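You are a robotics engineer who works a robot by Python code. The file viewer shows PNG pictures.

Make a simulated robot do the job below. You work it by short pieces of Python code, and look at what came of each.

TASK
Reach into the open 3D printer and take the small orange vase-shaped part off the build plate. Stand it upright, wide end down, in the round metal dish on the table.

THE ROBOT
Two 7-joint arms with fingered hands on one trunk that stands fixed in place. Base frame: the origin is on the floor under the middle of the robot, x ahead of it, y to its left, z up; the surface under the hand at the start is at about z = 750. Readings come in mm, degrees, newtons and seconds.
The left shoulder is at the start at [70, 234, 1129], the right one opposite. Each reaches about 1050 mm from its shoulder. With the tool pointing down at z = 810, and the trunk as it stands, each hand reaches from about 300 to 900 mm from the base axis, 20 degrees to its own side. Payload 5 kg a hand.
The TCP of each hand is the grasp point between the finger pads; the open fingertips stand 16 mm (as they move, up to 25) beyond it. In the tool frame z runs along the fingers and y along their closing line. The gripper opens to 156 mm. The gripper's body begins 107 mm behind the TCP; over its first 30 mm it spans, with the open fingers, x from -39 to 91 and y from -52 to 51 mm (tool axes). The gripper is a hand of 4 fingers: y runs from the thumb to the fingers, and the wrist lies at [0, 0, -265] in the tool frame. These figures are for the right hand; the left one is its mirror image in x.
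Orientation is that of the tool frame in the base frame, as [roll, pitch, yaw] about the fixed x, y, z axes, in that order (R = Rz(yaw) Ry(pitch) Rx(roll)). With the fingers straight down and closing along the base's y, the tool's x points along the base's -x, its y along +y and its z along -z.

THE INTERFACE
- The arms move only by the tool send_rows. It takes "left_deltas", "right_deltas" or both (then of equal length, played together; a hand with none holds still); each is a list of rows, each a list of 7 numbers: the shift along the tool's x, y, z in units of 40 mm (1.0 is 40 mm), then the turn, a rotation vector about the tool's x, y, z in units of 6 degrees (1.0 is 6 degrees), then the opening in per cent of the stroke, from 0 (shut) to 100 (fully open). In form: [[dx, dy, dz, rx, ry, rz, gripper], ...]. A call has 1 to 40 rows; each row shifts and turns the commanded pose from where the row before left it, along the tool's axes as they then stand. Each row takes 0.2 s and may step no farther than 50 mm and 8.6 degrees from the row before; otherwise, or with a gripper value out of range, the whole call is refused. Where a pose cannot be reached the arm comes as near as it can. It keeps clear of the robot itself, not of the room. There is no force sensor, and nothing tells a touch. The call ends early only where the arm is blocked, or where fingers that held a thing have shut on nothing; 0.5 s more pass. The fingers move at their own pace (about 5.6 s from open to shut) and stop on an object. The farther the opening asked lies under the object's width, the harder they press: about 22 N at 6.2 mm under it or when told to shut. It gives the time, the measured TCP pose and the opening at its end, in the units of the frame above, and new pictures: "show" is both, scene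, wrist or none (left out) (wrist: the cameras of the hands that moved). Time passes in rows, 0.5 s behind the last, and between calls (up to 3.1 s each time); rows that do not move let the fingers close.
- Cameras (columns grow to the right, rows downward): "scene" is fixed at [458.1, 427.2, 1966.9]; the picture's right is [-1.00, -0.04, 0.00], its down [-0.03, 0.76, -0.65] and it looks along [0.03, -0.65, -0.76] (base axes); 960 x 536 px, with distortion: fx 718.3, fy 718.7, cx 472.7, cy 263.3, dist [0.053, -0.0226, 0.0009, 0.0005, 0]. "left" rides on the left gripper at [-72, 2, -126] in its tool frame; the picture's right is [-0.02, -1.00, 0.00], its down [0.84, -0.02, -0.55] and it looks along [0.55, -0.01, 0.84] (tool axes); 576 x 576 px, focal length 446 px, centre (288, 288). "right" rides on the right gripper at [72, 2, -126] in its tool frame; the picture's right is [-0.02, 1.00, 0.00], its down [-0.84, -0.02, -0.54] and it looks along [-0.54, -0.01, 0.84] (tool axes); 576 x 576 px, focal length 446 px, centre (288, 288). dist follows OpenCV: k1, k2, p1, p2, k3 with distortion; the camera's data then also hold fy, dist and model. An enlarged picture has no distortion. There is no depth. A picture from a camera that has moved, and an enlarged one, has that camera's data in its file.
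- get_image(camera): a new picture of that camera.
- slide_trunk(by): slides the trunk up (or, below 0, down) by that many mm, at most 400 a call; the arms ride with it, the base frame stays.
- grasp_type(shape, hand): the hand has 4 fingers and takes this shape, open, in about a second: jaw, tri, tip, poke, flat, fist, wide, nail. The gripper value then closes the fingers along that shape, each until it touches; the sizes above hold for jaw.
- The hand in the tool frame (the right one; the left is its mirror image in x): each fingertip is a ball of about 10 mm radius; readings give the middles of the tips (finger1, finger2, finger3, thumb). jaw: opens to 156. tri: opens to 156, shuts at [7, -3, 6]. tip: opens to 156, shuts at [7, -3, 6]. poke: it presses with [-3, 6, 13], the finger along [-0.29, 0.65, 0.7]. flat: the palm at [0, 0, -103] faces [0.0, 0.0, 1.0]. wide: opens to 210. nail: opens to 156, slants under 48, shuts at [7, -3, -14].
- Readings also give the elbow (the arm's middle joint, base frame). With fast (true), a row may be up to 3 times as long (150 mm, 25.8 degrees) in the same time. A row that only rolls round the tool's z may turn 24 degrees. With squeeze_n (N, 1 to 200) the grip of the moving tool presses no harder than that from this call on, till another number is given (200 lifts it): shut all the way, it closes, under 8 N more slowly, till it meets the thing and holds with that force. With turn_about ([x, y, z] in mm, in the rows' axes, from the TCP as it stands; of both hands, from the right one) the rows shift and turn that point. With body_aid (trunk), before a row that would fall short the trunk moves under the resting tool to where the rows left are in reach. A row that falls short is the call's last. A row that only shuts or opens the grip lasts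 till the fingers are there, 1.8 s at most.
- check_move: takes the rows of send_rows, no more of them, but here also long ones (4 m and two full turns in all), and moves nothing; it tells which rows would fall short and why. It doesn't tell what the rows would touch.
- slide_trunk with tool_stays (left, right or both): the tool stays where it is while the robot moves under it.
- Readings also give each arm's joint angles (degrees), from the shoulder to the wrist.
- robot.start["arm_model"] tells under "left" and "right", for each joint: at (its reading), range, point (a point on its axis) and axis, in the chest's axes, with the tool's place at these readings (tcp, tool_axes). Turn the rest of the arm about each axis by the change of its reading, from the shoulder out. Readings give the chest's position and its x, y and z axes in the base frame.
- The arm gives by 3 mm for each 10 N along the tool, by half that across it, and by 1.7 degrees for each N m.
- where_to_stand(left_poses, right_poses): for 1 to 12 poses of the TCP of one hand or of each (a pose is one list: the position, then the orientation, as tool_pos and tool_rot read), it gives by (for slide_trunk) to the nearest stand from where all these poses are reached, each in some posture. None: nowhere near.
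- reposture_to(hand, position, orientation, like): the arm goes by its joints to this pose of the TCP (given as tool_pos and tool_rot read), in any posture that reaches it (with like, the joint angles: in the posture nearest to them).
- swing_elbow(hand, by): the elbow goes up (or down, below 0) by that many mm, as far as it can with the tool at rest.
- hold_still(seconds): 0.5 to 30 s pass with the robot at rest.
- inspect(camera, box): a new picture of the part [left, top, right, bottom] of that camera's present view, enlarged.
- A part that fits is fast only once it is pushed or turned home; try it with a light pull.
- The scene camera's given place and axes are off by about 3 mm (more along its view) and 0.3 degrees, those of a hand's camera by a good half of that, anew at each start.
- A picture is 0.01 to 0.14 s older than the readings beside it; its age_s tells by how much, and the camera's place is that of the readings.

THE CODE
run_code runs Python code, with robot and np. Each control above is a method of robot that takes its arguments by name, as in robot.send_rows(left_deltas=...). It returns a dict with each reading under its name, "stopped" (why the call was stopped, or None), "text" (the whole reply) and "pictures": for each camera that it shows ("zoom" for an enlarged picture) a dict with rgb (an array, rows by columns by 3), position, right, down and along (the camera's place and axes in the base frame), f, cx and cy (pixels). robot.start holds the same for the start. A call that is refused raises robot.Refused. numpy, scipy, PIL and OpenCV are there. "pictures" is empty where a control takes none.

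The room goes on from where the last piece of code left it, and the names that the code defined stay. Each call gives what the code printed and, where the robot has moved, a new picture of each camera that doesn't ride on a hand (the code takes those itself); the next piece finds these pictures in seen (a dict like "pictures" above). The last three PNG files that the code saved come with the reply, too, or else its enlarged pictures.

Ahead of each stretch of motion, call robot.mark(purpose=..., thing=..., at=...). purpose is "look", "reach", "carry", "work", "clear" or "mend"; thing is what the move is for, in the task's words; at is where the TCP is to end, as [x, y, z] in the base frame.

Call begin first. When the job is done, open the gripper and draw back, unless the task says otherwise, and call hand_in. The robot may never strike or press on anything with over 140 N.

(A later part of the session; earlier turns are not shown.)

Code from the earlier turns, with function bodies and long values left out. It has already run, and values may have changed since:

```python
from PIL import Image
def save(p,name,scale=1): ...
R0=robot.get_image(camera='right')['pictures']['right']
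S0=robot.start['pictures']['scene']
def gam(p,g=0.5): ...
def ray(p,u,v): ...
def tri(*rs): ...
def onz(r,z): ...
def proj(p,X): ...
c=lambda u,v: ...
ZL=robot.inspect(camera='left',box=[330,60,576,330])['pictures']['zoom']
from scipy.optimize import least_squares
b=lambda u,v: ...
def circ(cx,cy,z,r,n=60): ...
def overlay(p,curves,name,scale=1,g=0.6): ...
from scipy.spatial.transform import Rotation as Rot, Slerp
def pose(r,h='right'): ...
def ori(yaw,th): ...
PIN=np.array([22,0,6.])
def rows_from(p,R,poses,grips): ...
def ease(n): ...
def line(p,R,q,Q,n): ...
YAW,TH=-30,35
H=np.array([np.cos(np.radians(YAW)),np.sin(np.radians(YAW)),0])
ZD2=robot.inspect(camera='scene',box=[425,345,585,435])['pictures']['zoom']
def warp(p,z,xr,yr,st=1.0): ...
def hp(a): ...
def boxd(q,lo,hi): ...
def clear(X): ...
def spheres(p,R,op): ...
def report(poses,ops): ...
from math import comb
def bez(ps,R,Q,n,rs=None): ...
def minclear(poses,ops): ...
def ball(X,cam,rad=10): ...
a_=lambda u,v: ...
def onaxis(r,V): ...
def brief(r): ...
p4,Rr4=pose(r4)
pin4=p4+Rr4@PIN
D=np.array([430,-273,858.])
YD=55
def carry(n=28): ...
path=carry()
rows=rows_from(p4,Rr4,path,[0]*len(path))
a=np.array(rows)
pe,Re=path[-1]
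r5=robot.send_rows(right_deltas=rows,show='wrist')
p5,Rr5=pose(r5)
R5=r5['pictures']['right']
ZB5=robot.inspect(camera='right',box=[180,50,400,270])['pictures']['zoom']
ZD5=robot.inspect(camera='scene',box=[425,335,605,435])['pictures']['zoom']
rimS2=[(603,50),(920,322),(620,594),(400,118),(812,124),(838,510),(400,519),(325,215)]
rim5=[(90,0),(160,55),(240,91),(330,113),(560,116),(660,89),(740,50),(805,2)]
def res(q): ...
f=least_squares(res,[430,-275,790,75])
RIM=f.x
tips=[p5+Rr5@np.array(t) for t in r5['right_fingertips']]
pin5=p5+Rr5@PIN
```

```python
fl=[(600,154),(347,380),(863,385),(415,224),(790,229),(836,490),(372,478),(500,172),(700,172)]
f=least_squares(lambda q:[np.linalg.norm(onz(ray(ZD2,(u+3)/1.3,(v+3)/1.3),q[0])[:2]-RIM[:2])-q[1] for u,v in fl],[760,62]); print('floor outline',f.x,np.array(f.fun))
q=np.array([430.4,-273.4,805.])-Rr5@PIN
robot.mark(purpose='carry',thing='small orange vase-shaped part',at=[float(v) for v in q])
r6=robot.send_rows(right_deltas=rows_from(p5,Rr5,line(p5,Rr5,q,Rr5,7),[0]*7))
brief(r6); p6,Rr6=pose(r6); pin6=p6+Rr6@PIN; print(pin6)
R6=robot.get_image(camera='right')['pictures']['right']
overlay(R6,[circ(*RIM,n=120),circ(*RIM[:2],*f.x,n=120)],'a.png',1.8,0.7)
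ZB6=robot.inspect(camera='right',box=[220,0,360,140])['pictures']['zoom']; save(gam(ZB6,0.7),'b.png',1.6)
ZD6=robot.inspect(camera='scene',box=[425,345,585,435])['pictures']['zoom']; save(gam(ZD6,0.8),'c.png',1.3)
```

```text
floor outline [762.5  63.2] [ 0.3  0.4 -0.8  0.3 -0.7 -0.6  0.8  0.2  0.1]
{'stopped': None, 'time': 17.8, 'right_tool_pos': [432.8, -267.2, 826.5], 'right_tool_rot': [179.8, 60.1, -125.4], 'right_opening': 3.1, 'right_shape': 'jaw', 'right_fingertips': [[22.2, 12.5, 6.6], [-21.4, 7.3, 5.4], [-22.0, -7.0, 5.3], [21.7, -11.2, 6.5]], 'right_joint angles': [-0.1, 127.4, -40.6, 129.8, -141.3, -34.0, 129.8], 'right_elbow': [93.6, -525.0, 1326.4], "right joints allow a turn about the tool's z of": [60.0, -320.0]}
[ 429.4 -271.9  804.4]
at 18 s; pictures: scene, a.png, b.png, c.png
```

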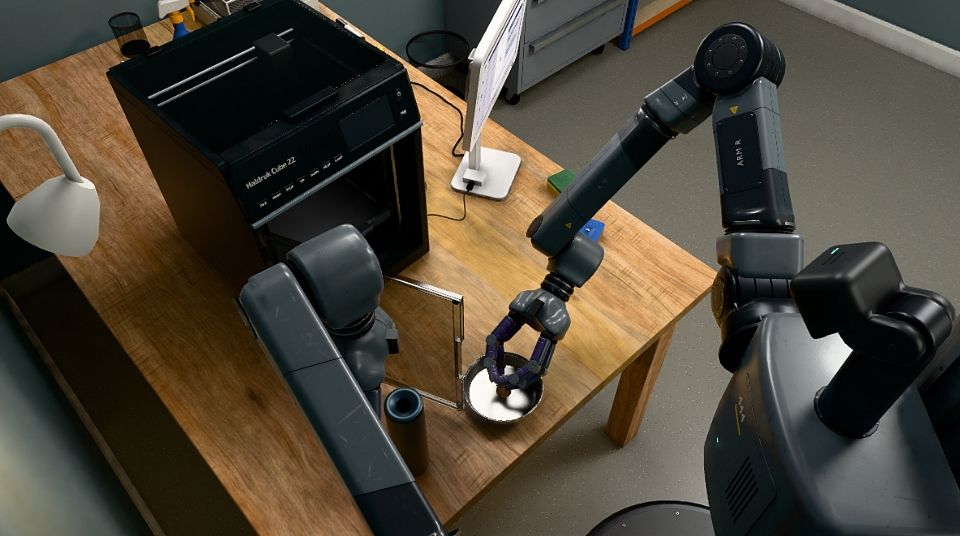

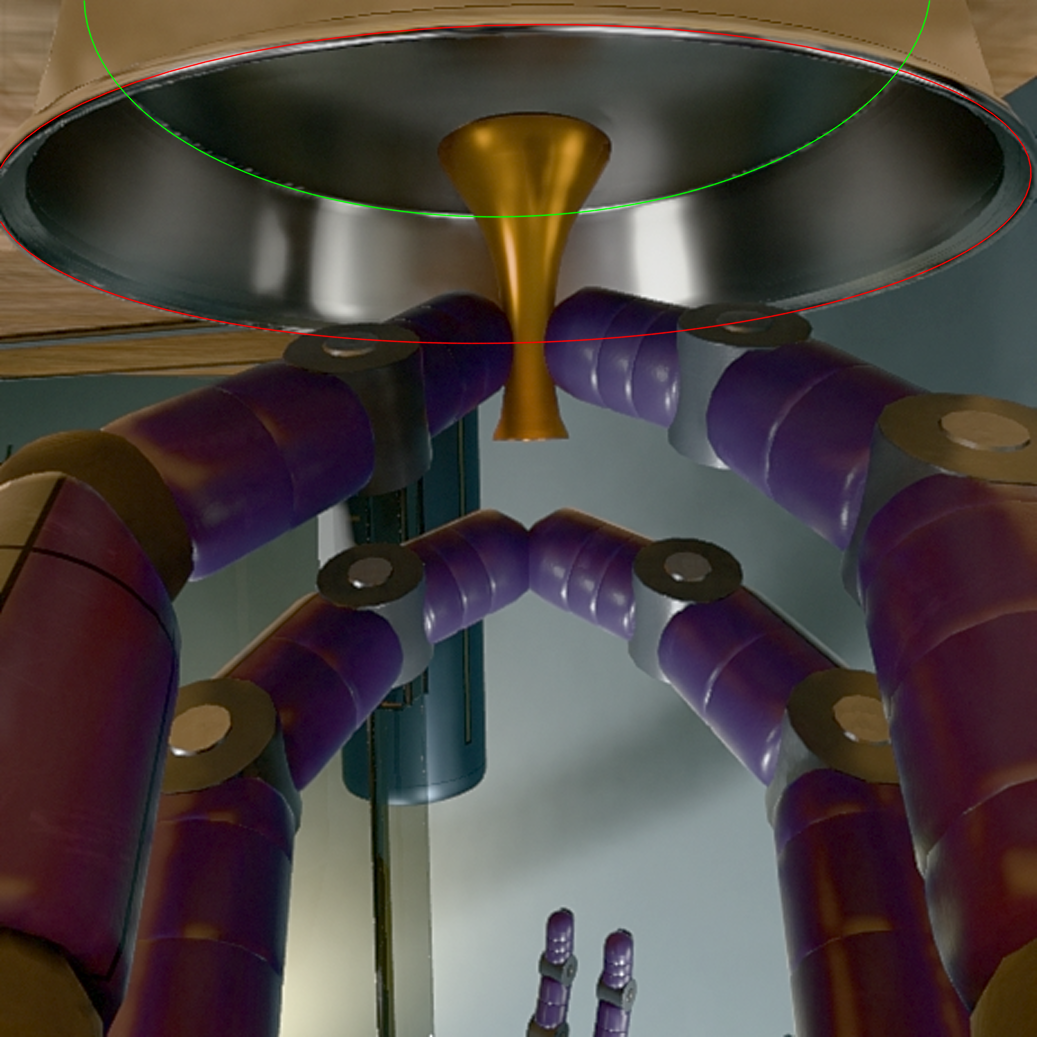

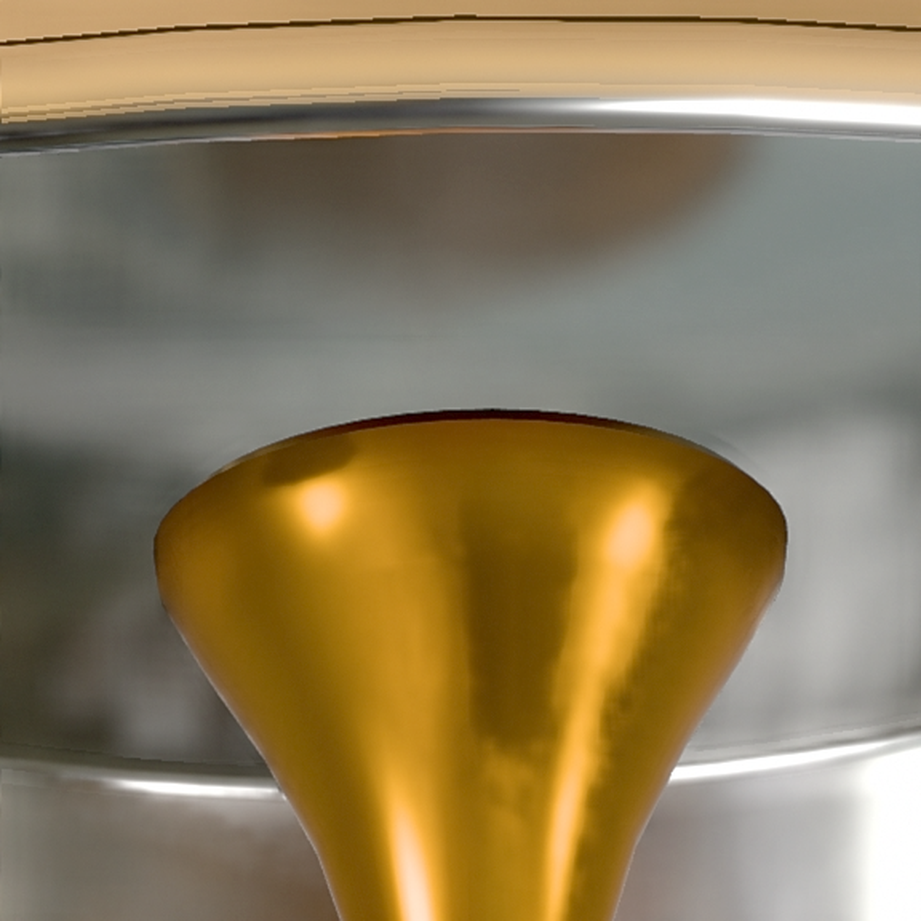

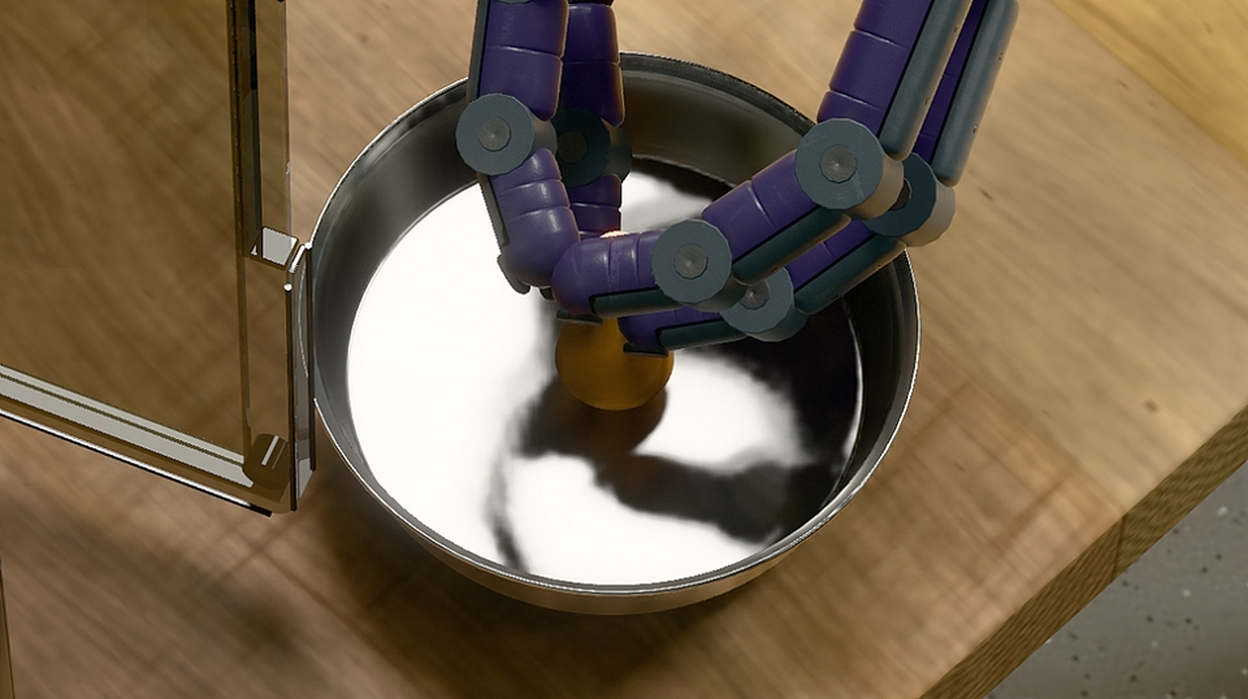

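```python
HD=Rr6[:,2]*[1,1,0]; HD/=np.linalg.norm(HD)
near=onaxis(ray(ZB6,490/1.6,409/1.6),(pin6-14*HD)[:2]); refl=onaxis(ray(ZB6,470/1.6,278/1.6),(pin6+14*HD)[:2])
side=onaxis(ray(ZB6,470/1.6,540/1.6),pin6[:2])
print(near,side,refl,'floor',(near[2]+refl[2])/2,'gap',(near[2]-refl[2])/2)
```

```text
[ 419.6 -282.1  771.7] [ 428.3 -271.1  771.4] [ 436.1 -259.5  752.8] floor 762.2274487981786 gap 9.441711148343586
at 18 s; pictures: none, as the robot has not moved
```

```python
q=p6-[0,0,9.8]
robot.mark(purpose='carry',thing='small orange vase-shaped part',at=[float(v) for v in q])
r7=robot.send_rows(right_deltas=rows_from(p6,Rr6,line(p6,Rr6,q,Rr6,4),[0]*4))
brief(r7); p7,Rr7=pose(r7); pin7=p7+Rr7@PIN; print(pin7)
ZB7a=robot.inspect(camera='right',box=[180,50,400,270])['pictures']['zoom']; save(gam(ZB7a,0.6),'a.png',1.6)
ZB7=robot.inspect(camera='right',box=[220,0,360,140])['pictures']['zoom']; save(gam(ZB7,0.7),'b.png',1.6)
ZD7=robot.inspect(camera='scene',box=[425,345,585,435])['pictures']['zoom']; save(gam(ZD7,0.6),'c.png',1.3)
```

```text
{'stopped': None, 'time': 18.8, 'right_tool_pos': [433.0, -265.3, 818.8], 'right_tool_rot': [179.9, 60.2, -125.2], 'right_opening': 3.1, 'right_shape': 'jaw', 'right_fingertips': [[22.2, 12.5, 6.6], [-21.4, 7.3, 5.4], [-22.0, -7.0, 5.3], [21.7, -11.2, 6.5]], 'right_joint angles': [-1.0, 125.9, -40.6, 129.2, -141.5, -33.6, 128.9], 'right_elbow': [97.7, -531.7, 1318.1], "right joints allow a turn about the tool's z of": [60.0, -320.0]}
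[ 429.7 -270.   796.7]
at 19 s; pictures: scene, a.png, b.png, c.png
```

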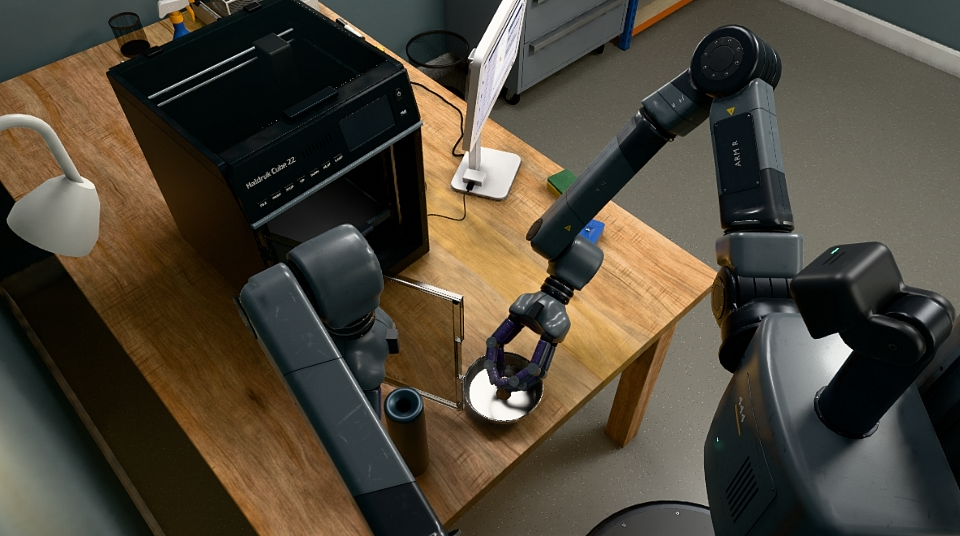

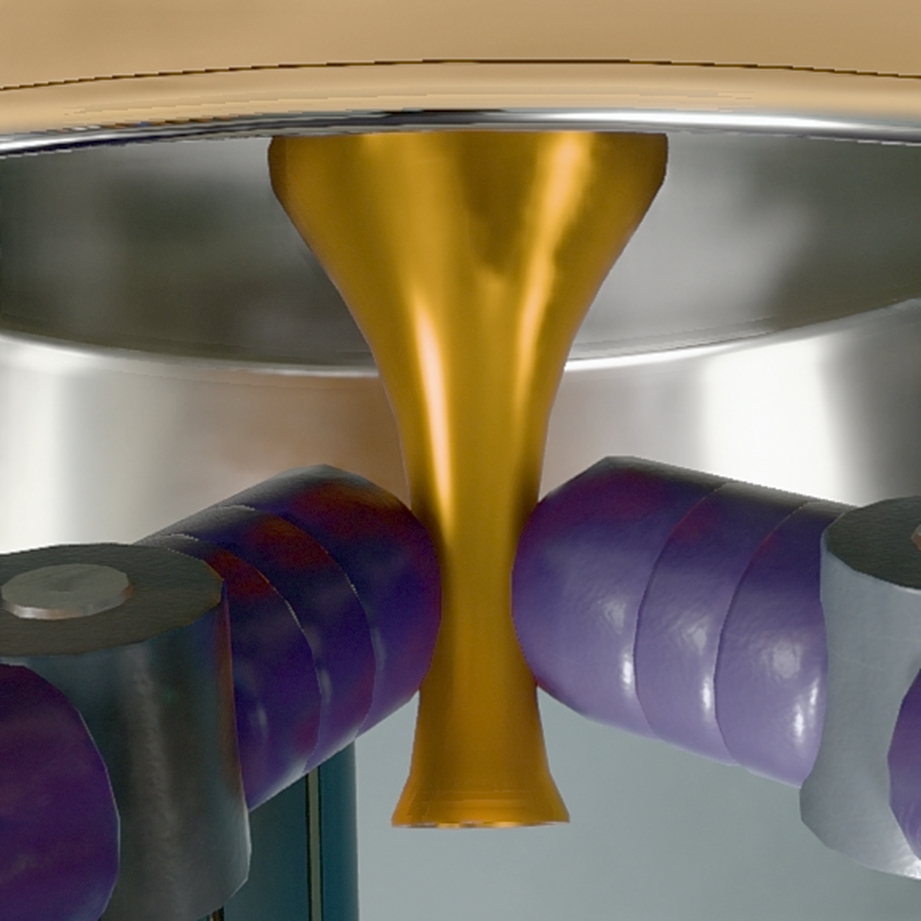

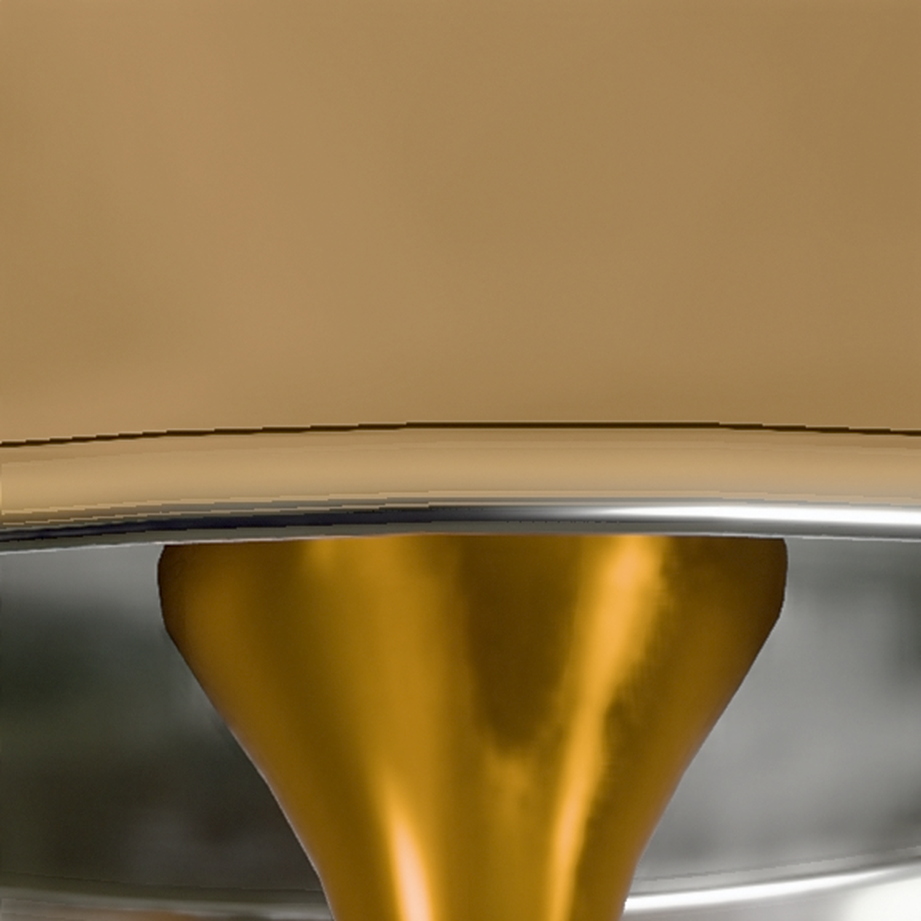

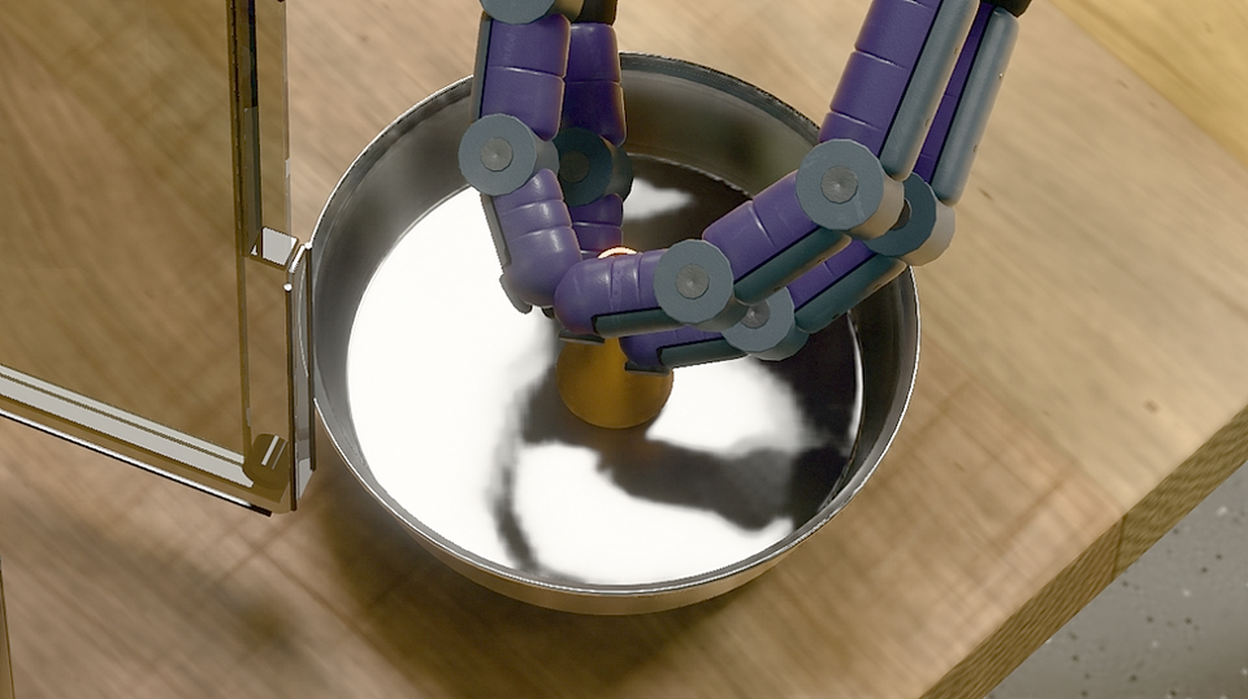

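```python
q=p7-100*HD+[0,0,120]
path=line(p7,Rr7,q,Rr7,10)
gr=[24,24,24,26,30,34,38,42,45,45]
report(path,[v*1.56 for v in gr])
rows=[[0,0,0,0,0,0,24]]+rows_from(p7,Rr7,path,gr)
ck=robot.check_move(right_deltas=rows); print(ck['text'])
if 'every row is in reach' in ck['text']:
    robot.mark(purpose='clear',thing='small orange vase-shaped part',at=[float(v) for v in q])
    r8=robot.send_rows(right_deltas=rows); brief(r8)
    ZD8=robot.inspect(camera='scene',box=[425,345,585,435])['pictures']['zoom']; save(gam(ZD8,0.8),'a.png',1.3)
    ZL8=robot.inspect(camera='left',box=[405,185,555,335])['pictures']['zoom']; save(gam(ZL8,0.8),'b.png',1.4)
    d=np.abs(np.asarray(robot.get_image(camera='scene')['pictures']['scene']['rgb']).astype(int)-np.asarray(S0['rgb']).astype(int))
    Image.fromarray(np.clip(d*3,0,255).astype(np.uint8)).save('c.png')
```

```text
{'lintel': (290, 5), 'rwall': (272, 9), 'lwall': (345, 0), 'plate': (324, 8), 'sill': (294, 0), 'door': (41, 0), 'table': (33, 0), 'rim': (16, 0)}
every row is in reach
right fingertips at the last pose, as now bent (base frame): [[363.0, -346.0, 916.0], [379.0, -331.0, 954.0], [391.0, -339.0, 954.0], [382.0, -359.0, 916.0]]
{'stopped': None, 'time': 22.3, 'right_tool_pos': [377.0, -347.7, 937.2], 'right_tool_rot': [179.8, 60.0, -125.3], 'right_opening': 70.1, 'right_shape': 'jaw', 'right_fingertips': [[21.7, 43.5, 5.7], [-22.6, 44.7, 5.8], [-21.7, -44.3, 6.0], [21.4, -43.3, 5.5]], 'right_joint angles': [23.4, 146.7, -56.7, 133.4, -154.4, -52.6, 147.4], 'right_elbow': [-22.4, -448.8, 1395.3], "right joints allow a turn about the tool's z of": [20.0, -320.0]}
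at 22 s; pictures: scene, a.png, b.png, c.png
```

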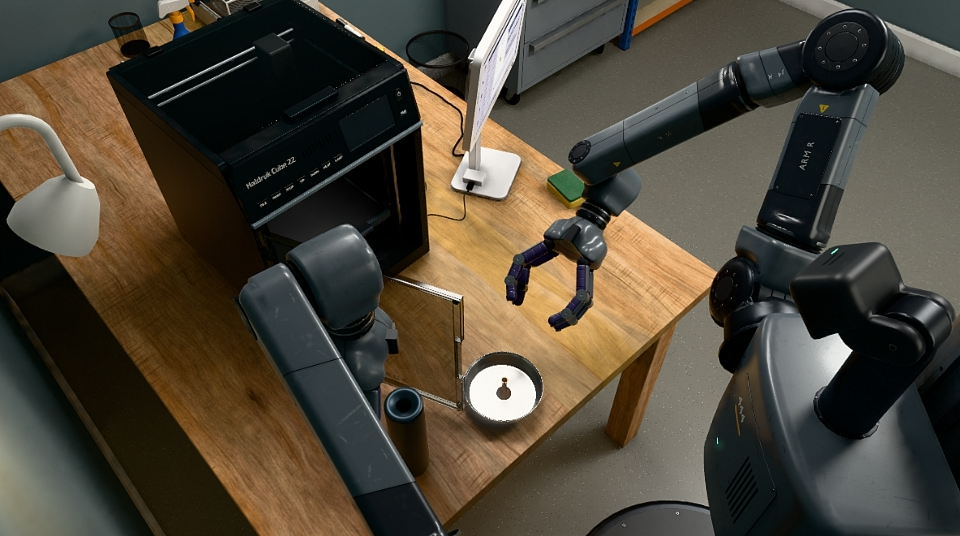

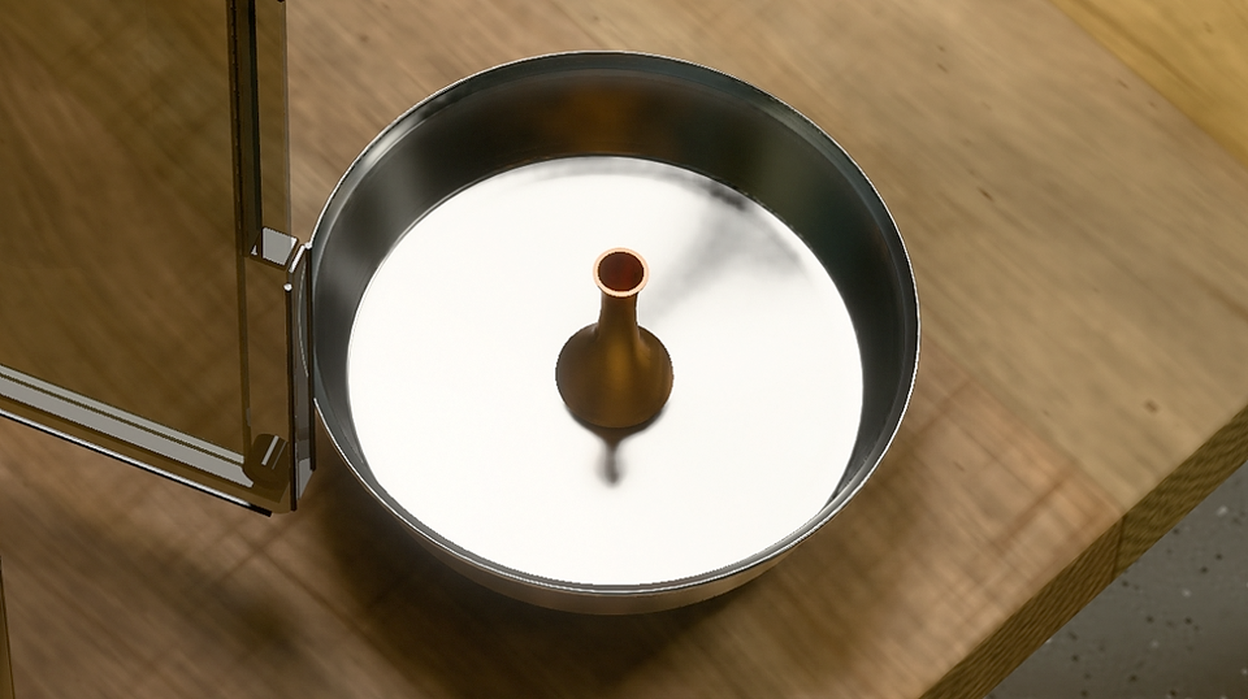

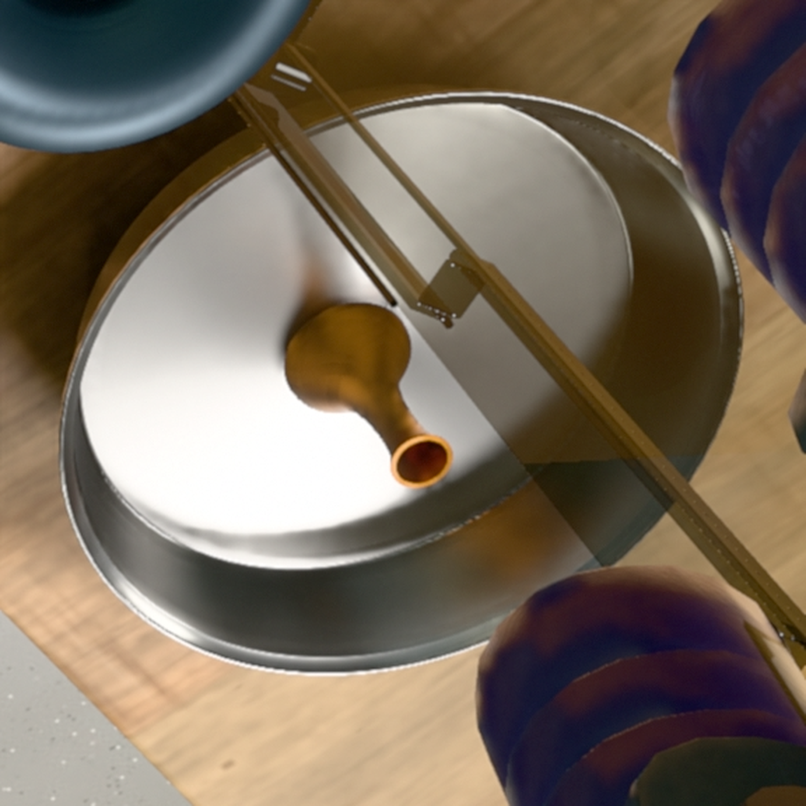

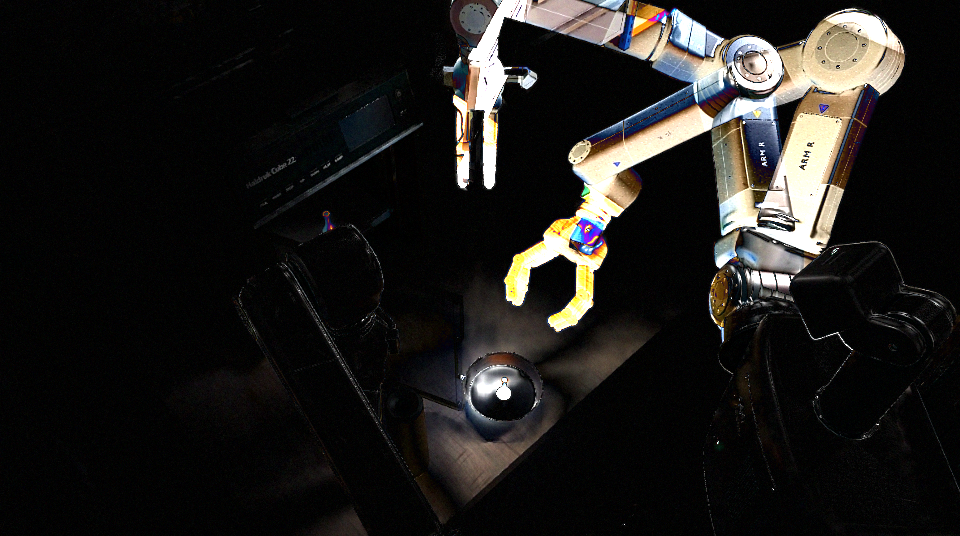

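Request:
hand_in()

```text
Handed in.
```

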